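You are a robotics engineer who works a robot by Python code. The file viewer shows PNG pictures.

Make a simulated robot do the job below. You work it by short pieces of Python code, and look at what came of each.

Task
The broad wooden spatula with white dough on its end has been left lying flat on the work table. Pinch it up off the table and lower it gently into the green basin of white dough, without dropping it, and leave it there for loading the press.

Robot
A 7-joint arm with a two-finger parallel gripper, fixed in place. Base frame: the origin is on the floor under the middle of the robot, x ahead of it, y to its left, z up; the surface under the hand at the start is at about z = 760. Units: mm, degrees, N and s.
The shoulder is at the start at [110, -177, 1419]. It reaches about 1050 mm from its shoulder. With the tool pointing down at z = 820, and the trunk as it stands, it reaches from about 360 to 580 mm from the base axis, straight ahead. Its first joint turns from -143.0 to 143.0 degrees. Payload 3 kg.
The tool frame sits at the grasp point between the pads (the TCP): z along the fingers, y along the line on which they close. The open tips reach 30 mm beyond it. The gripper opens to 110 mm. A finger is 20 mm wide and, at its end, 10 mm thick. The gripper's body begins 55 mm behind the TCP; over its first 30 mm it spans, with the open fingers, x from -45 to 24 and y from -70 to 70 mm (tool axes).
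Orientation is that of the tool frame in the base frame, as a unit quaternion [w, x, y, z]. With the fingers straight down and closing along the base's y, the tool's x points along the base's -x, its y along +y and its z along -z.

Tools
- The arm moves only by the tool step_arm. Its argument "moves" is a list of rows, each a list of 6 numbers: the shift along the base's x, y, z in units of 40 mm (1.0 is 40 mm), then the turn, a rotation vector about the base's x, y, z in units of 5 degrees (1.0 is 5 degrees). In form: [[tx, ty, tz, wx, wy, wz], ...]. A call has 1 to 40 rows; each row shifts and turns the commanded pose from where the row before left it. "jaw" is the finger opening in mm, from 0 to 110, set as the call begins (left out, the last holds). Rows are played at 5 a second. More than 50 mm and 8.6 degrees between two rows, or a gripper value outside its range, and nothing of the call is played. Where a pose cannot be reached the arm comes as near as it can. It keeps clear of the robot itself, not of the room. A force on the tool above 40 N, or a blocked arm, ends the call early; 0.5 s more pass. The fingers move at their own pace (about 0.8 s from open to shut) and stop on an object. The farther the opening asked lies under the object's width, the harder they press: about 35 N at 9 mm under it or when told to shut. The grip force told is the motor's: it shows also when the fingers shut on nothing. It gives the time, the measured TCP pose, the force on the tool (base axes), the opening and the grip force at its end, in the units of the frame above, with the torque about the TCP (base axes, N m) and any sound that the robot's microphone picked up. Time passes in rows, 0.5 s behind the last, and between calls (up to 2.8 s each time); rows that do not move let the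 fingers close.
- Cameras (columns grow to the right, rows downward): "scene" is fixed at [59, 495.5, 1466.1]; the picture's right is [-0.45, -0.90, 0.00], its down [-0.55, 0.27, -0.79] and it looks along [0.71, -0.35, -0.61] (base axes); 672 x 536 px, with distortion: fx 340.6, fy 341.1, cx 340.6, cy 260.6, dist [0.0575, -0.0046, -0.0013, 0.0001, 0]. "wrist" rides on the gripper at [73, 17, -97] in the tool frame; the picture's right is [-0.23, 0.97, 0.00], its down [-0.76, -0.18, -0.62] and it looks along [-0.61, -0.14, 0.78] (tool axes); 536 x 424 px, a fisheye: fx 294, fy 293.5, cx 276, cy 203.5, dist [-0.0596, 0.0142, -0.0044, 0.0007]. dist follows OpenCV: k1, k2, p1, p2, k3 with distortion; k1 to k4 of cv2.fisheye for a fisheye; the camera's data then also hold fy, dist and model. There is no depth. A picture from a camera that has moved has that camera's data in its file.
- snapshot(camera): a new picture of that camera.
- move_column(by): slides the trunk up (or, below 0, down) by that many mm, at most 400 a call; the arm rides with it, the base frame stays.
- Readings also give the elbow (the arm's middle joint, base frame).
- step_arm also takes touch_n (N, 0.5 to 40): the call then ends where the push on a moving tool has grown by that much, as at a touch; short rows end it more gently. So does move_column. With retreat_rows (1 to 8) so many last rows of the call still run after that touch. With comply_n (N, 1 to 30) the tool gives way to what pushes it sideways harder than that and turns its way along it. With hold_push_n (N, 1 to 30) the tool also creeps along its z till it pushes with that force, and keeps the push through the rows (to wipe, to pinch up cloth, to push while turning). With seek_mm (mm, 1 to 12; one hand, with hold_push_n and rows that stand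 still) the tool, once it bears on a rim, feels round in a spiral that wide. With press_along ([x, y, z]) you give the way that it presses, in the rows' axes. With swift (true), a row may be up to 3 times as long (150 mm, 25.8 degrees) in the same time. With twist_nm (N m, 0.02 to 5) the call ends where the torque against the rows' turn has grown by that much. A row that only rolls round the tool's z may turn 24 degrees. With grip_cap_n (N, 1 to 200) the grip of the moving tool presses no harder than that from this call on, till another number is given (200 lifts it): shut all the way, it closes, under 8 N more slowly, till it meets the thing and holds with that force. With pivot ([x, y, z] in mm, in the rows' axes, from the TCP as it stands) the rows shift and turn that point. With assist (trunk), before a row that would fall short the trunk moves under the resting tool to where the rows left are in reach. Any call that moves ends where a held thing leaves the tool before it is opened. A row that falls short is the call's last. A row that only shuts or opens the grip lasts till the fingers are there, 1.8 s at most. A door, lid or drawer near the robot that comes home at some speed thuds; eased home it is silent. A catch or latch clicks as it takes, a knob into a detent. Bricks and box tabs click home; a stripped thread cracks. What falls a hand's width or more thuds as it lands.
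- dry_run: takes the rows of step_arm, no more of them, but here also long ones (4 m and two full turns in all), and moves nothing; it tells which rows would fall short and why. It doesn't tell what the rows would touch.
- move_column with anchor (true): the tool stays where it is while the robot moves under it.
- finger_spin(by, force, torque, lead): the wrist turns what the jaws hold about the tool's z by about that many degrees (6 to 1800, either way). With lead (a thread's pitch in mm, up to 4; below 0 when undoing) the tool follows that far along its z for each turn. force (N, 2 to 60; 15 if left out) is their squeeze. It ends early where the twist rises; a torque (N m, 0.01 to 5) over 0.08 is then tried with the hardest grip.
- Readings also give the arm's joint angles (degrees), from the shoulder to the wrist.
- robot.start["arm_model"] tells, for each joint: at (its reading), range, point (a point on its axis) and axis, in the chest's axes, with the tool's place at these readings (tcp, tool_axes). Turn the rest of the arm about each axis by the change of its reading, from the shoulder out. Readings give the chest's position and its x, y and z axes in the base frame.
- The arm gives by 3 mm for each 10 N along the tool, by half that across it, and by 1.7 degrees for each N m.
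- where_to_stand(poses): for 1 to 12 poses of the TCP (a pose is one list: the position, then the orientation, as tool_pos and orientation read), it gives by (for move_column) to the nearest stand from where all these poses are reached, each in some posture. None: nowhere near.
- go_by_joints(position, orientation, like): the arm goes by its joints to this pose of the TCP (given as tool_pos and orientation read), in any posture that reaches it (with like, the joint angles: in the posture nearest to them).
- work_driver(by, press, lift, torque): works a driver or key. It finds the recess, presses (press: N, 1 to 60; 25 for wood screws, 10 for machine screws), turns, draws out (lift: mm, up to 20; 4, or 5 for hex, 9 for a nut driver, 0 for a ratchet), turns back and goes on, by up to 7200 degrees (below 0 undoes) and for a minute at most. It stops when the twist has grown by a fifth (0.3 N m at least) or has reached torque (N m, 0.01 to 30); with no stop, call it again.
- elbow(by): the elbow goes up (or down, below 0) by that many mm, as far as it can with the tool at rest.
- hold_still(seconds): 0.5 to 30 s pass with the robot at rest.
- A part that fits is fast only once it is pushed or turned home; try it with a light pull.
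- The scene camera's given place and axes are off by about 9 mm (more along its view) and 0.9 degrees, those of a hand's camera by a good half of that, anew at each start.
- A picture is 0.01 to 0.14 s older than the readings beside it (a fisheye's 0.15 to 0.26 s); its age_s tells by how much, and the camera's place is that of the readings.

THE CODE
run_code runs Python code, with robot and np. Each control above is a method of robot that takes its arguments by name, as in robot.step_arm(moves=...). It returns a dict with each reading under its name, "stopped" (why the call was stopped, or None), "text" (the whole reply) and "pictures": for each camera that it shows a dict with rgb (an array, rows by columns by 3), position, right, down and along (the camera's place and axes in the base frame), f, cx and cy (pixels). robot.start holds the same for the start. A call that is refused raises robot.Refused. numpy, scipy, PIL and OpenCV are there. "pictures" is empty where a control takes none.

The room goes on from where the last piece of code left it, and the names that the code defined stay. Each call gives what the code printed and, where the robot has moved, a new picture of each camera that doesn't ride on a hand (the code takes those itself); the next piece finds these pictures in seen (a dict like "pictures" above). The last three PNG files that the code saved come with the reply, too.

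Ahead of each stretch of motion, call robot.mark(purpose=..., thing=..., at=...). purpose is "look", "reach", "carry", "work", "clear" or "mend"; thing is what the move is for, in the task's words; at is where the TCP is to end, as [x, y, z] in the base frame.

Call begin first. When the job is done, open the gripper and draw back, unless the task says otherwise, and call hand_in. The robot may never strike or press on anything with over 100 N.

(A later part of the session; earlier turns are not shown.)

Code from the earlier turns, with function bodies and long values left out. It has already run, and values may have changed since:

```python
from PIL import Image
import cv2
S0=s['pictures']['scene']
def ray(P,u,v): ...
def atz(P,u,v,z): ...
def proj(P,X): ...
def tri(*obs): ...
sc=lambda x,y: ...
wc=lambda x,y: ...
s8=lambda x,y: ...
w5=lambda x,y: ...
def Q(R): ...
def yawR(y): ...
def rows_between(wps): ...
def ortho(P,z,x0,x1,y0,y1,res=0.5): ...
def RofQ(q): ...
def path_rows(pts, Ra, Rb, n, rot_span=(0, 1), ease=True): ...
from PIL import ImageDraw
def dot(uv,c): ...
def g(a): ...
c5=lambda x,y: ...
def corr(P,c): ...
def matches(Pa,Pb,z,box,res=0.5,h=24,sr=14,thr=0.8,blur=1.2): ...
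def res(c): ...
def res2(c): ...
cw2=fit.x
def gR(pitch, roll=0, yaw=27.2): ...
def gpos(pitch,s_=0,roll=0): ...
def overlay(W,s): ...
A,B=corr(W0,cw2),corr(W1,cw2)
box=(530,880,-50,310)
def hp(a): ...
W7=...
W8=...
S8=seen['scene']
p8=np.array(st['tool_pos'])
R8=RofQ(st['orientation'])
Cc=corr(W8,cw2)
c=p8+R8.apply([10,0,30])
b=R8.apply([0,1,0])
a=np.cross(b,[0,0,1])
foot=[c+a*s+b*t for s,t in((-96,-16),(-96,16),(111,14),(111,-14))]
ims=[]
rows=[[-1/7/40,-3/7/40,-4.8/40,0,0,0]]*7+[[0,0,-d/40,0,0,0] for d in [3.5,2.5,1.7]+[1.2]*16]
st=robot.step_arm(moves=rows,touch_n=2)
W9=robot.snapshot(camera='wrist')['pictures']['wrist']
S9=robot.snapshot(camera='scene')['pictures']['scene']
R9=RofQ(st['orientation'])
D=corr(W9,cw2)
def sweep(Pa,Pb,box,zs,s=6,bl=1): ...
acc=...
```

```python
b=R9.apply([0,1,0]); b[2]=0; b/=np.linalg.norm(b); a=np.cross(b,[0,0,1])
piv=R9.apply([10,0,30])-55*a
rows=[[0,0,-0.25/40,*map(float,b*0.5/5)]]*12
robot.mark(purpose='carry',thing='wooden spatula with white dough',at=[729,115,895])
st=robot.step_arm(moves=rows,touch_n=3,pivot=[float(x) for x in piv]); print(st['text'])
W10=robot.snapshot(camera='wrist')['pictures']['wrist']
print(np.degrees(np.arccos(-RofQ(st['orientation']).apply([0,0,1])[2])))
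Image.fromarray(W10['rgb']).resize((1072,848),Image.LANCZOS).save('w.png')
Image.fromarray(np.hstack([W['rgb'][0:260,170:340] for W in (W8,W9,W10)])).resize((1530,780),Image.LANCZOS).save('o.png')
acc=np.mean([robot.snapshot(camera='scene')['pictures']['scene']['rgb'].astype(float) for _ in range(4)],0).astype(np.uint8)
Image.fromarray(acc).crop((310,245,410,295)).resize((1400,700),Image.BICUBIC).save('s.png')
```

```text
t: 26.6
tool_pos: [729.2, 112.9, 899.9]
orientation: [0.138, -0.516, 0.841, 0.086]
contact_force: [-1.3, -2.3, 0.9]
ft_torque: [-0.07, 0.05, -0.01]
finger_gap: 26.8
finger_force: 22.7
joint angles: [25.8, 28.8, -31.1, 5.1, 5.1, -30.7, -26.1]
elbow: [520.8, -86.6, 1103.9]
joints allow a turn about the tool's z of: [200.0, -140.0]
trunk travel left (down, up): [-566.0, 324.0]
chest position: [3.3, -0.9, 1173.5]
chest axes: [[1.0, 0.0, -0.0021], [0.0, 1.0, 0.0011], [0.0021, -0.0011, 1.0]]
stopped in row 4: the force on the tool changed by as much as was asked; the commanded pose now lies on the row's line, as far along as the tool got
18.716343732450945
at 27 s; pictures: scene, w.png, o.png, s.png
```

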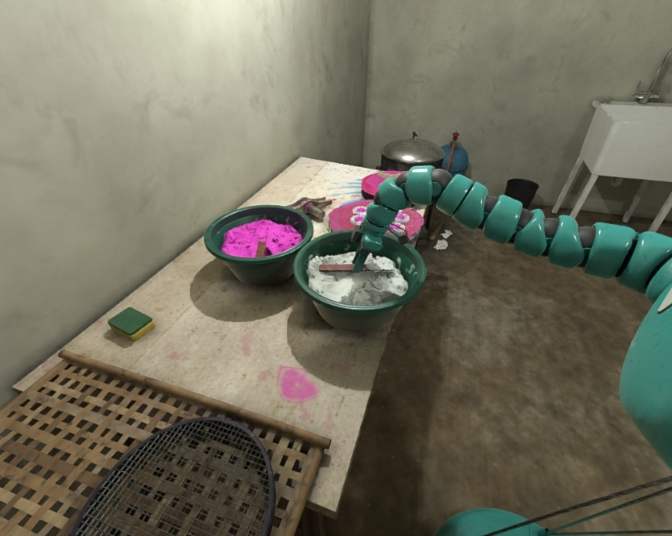

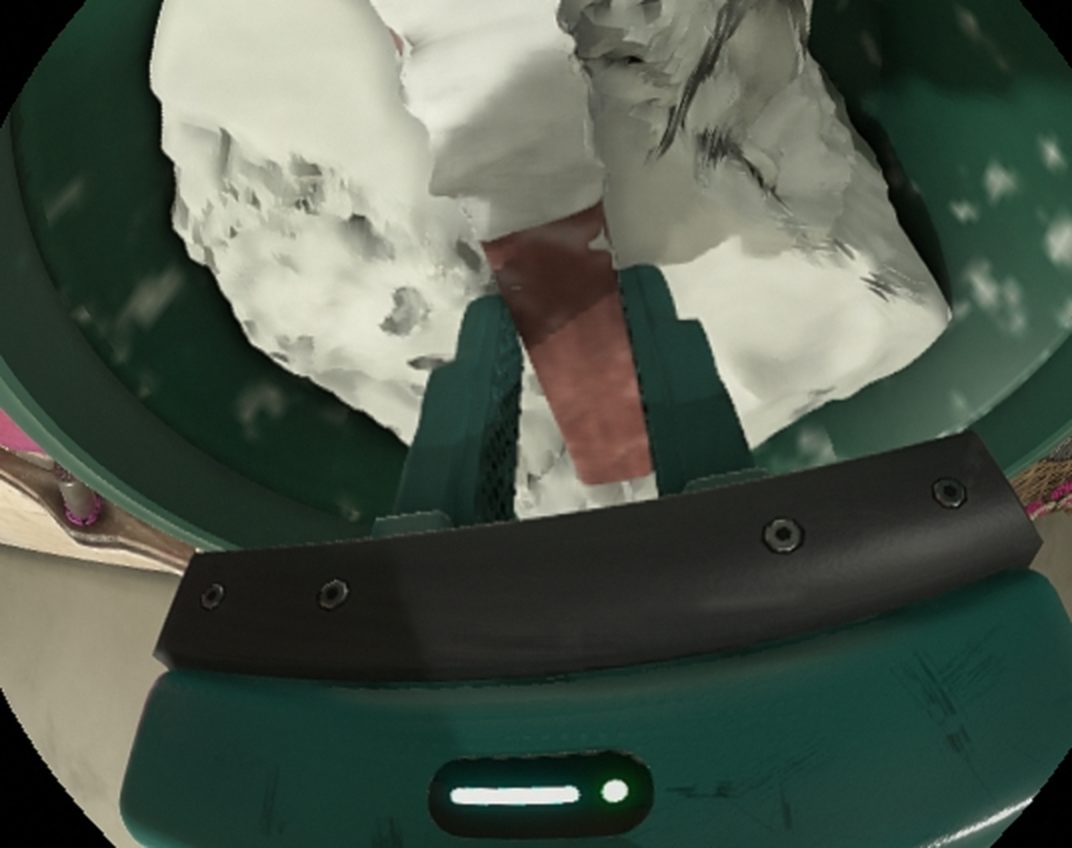

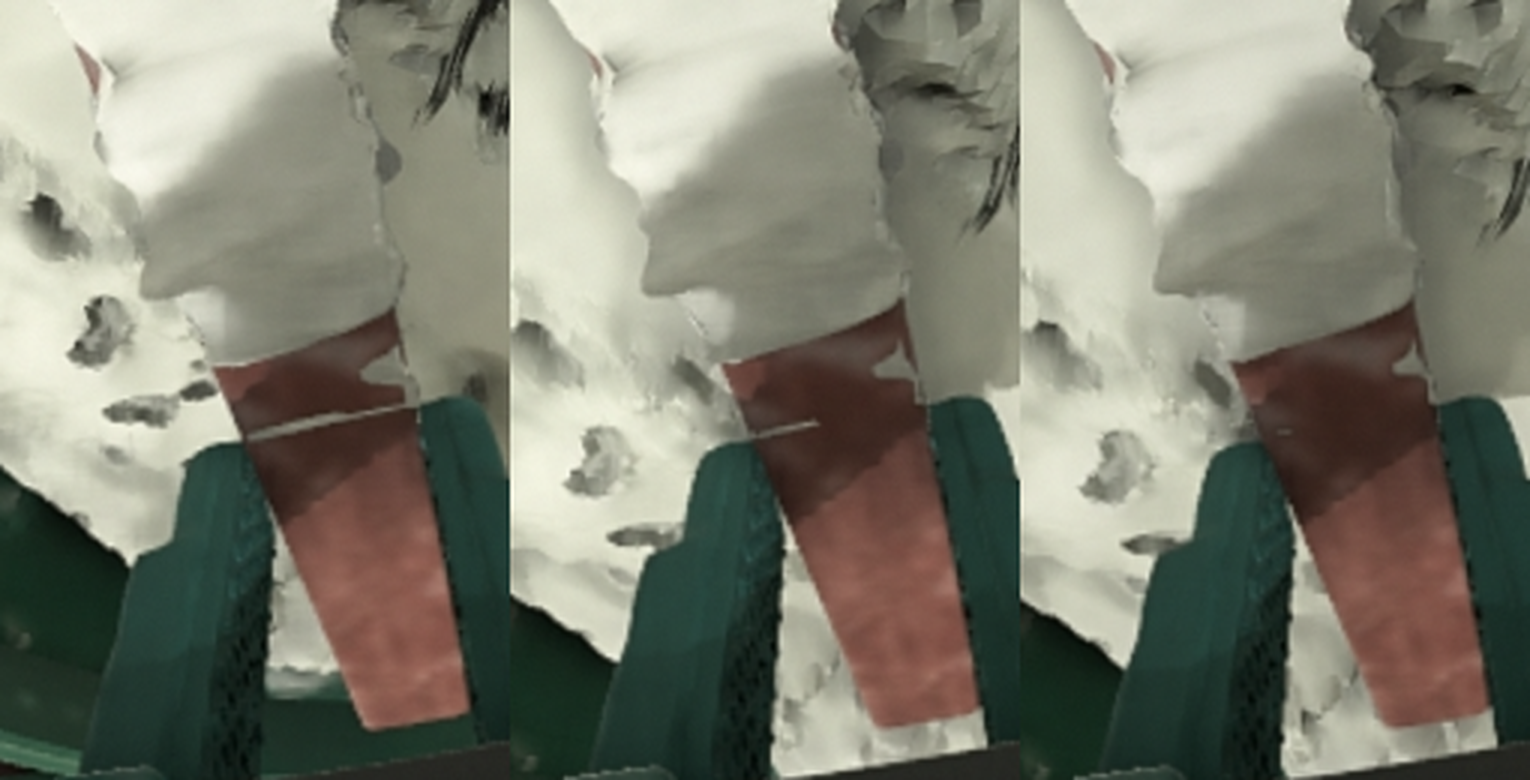

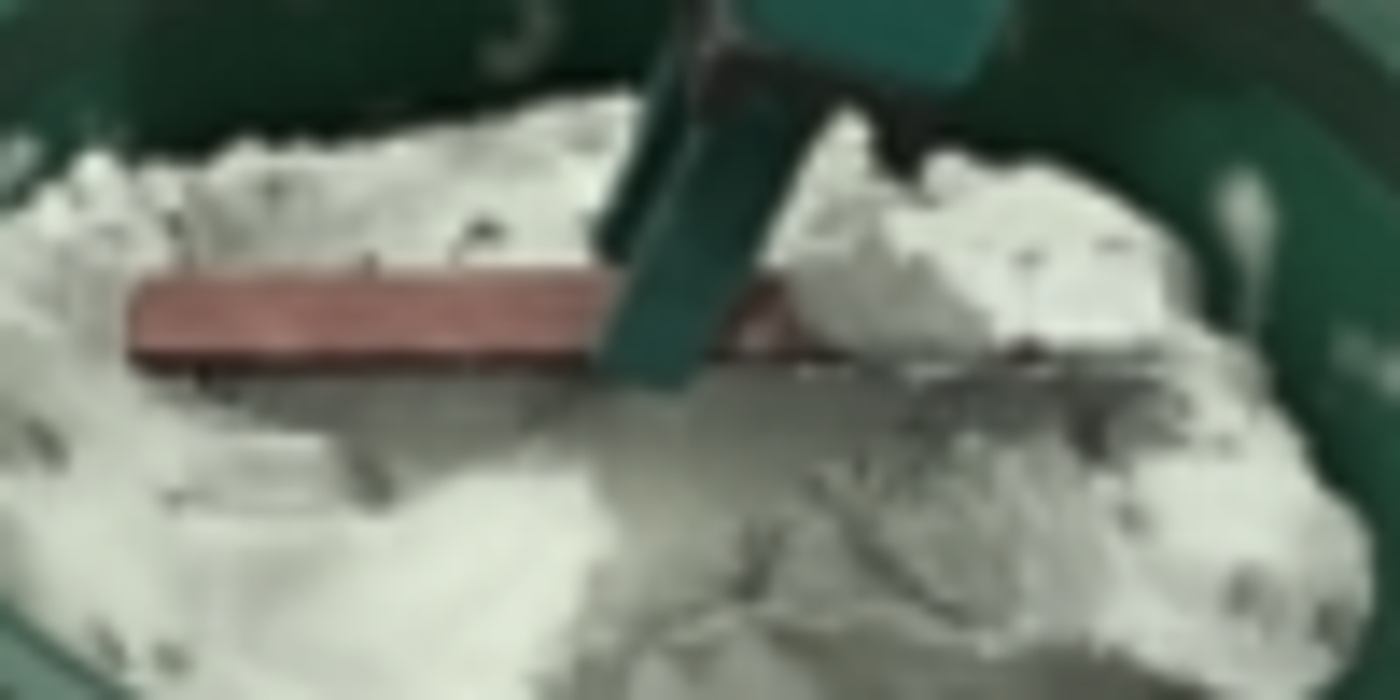

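```python
p10=np.array(st['tool_pos']); R10=RofQ(st['orientation'])
end=p10+[-45,-20,165]
rows,Pp=path_rows([p10,p10+[0,0,90],end],R10,R10,9)
d=robot.dry_run(moves=rows)['text']; print(d)
if 'every row' in d:
    robot.mark(purpose='clear',thing='wooden spatula with white dough',at=end.tolist())
    st=robot.step_arm(moves=[[0,0,0,0,0,0]],jaw=46); print(st['text'])
    W11=robot.snapshot(camera='wrist')['pictures']['wrist']
    Image.fromarray(W11['rgb']).resize((1072,848),Image.LANCZOS).save('w0.png')
    if st['finger_gap']>40:
        st=robot.step_arm(moves=rows,jaw=60); print(st['text'])
        W12=robot.snapshot(camera='wrist')['pictures']['wrist']
        Image.fromarray(W12['rgb']).resize((1072,848),Image.LANCZOS).save('w.png')
        S12=robot.snapshot(camera='scene')['pictures']['scene']
        Image.fromarray(S12['rgb']).crop((280,190,440,340)).resize((1120,1050),Image.LANCZOS).save('s.png')
```

```text
every row is in reach
t: 27.2
tool_pos: [729.3, 115.1, 897.6]
orientation: [0.138, -0.516, 0.841, 0.086]
contact_force: [0.3, 0.3, 0.5]
mean force: [-0.36, -0.98, -0.27]
ft_torque: [0.0, 0.02, 0.02]
finger_gap: 45.8
finger_force: 0.0
joint angles: [25.7, 28.8, -31.1, 5.1, 5.2, -30.7, -26.1]
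elbow: [521.5, -83.7, 1097.3]
joints allow a turn about the tool's z of: [200.0, -140.0]
trunk travel left (down, up): [-566.0, 324.0]
chest position: [3.5, -0.5, 1173.5]
chest axes: [[1.0, 0.0002, -0.0023], [-0.0002, 1.0, 0.0008], [0.0023, -0.0008, 1.0]]
t: 29.4
tool_pos: [683.6, 93.3, 1064.0]
orientation: [0.138, -0.516, 0.841, 0.087]
contact_force: [0.3, 0.3, -0.3]
ft_torque: [0.01, 0.0, -0.01]
finger_gap: 59.9
finger_force: 0.1
joint angles: [30.2, 32.9, -32.2, 10.2, 18.5, -38.7, -17.1]
elbow: [504.8, -112.0, 1192.9]
joints allow a turn about the tool's z of: [190.0, -150.0]
trunk travel left (down, up): [-566.0, 324.0]
chest position: [2.3, -0.5, 1174.3]
chest axes: [[1.0, 0.0, -0.0021], [0.0, 1.0, 0.001], [0.0021, -0.001, 1.0]]
at 29 s; pictures: scene, w0.png, w.png, s.png
```

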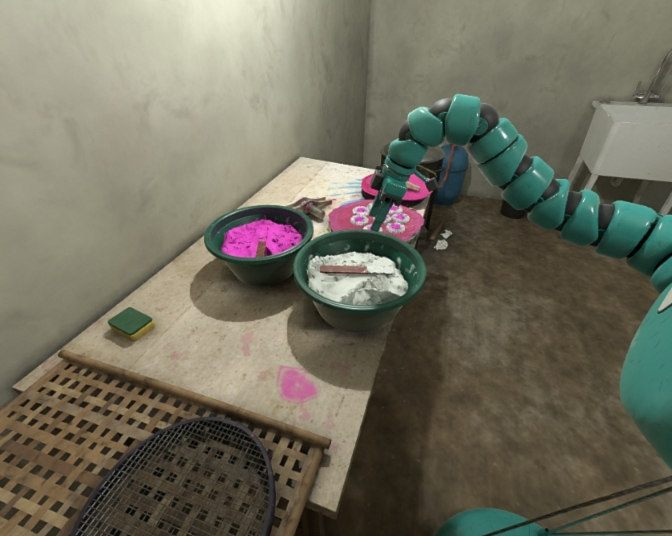

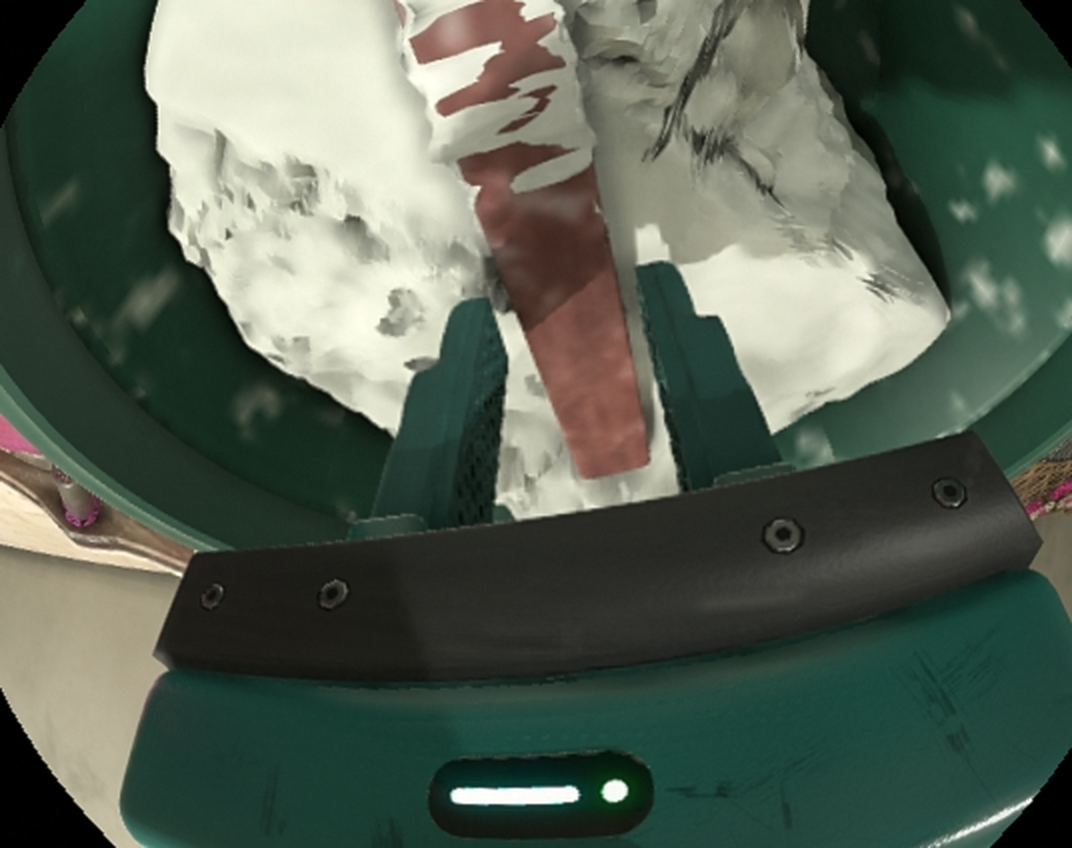

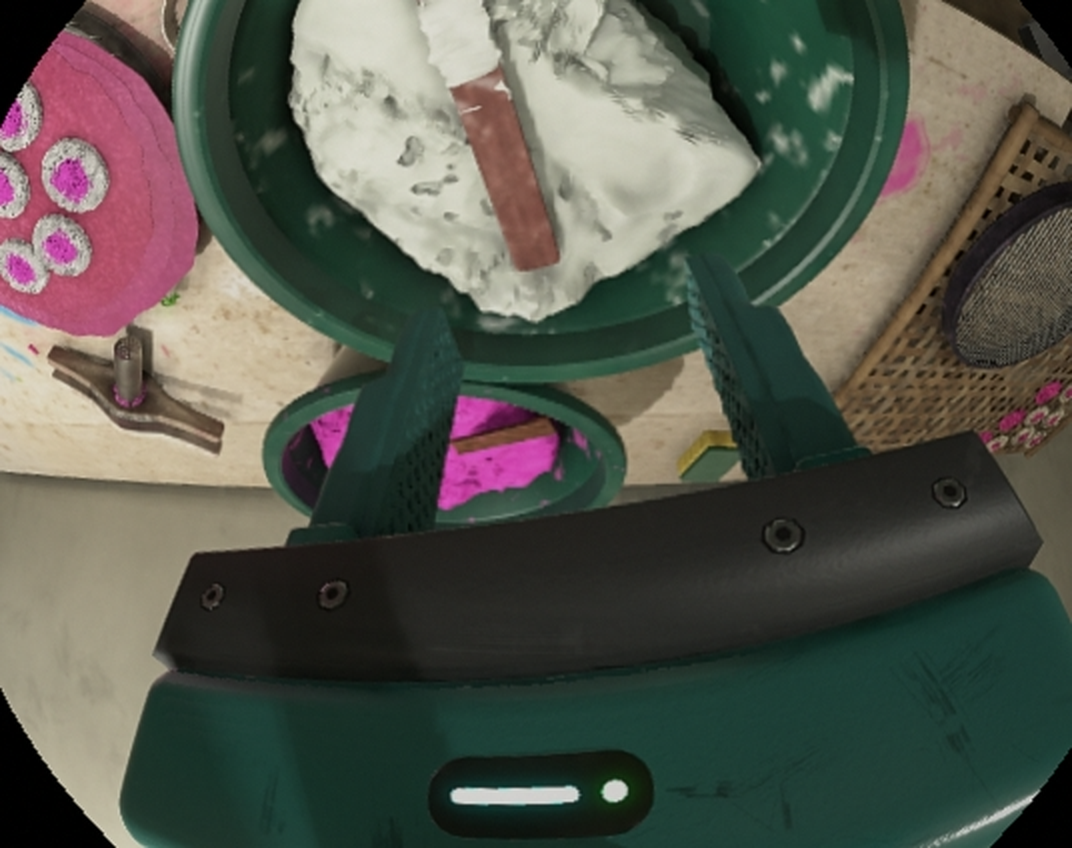

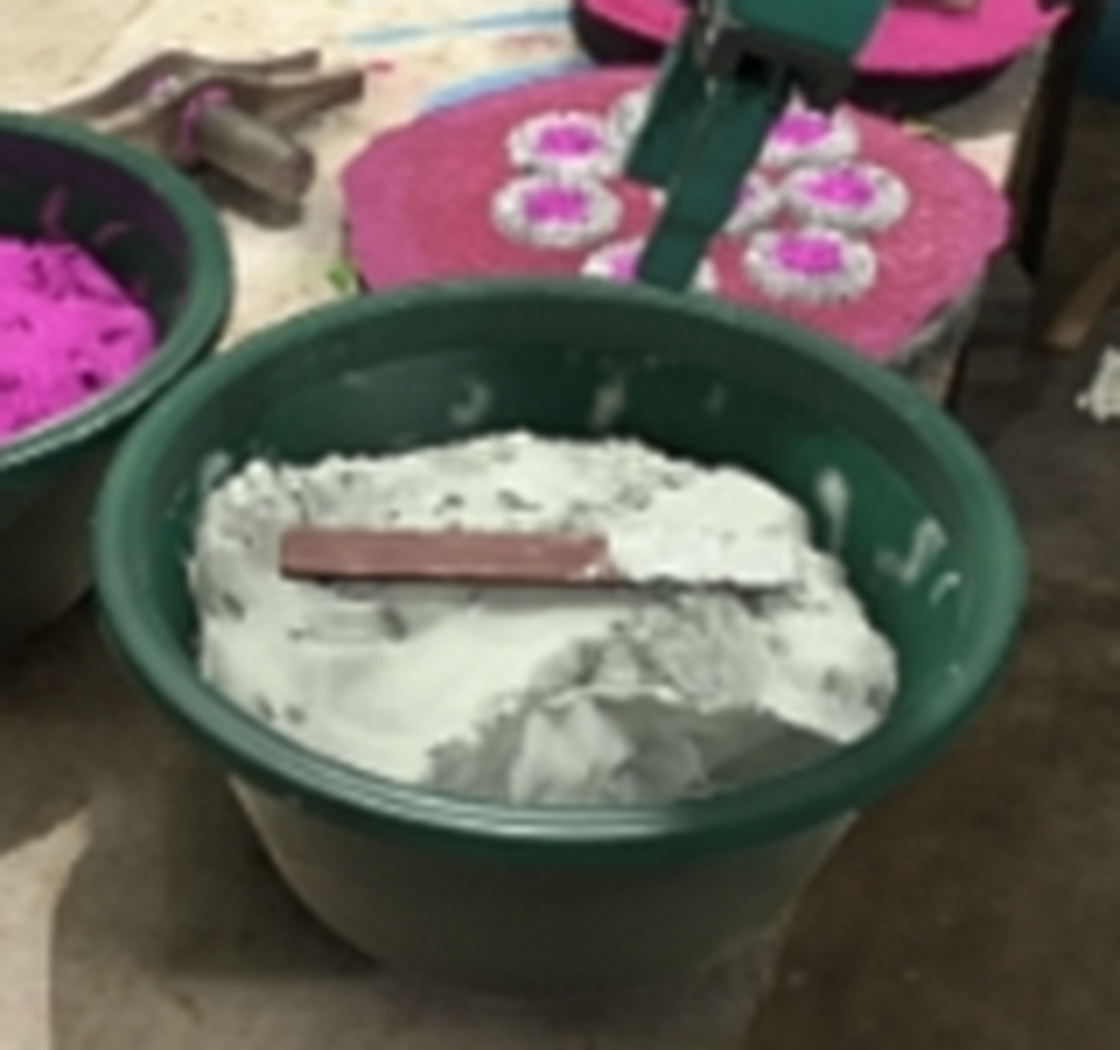

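```python
S13=robot.snapshot(camera='scene')['pictures']['scene']
df=np.clip(np.abs(S13['rgb'].astype(int)-S0['rgb'])*3,0,255).astype(np.uint8)
Image.fromarray(np.hstack([S13['rgb'],df])).save('d.png')
```

```text
at 29 s; pictures: d.png
```

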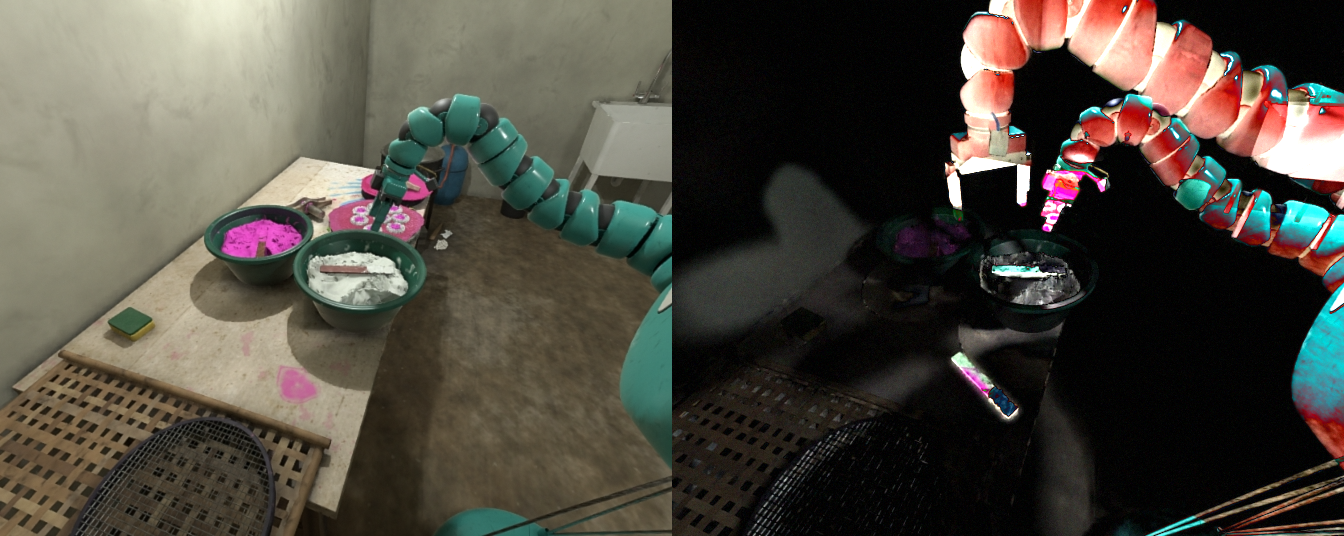

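Request:
hand_in()

```text
Handed in.
```

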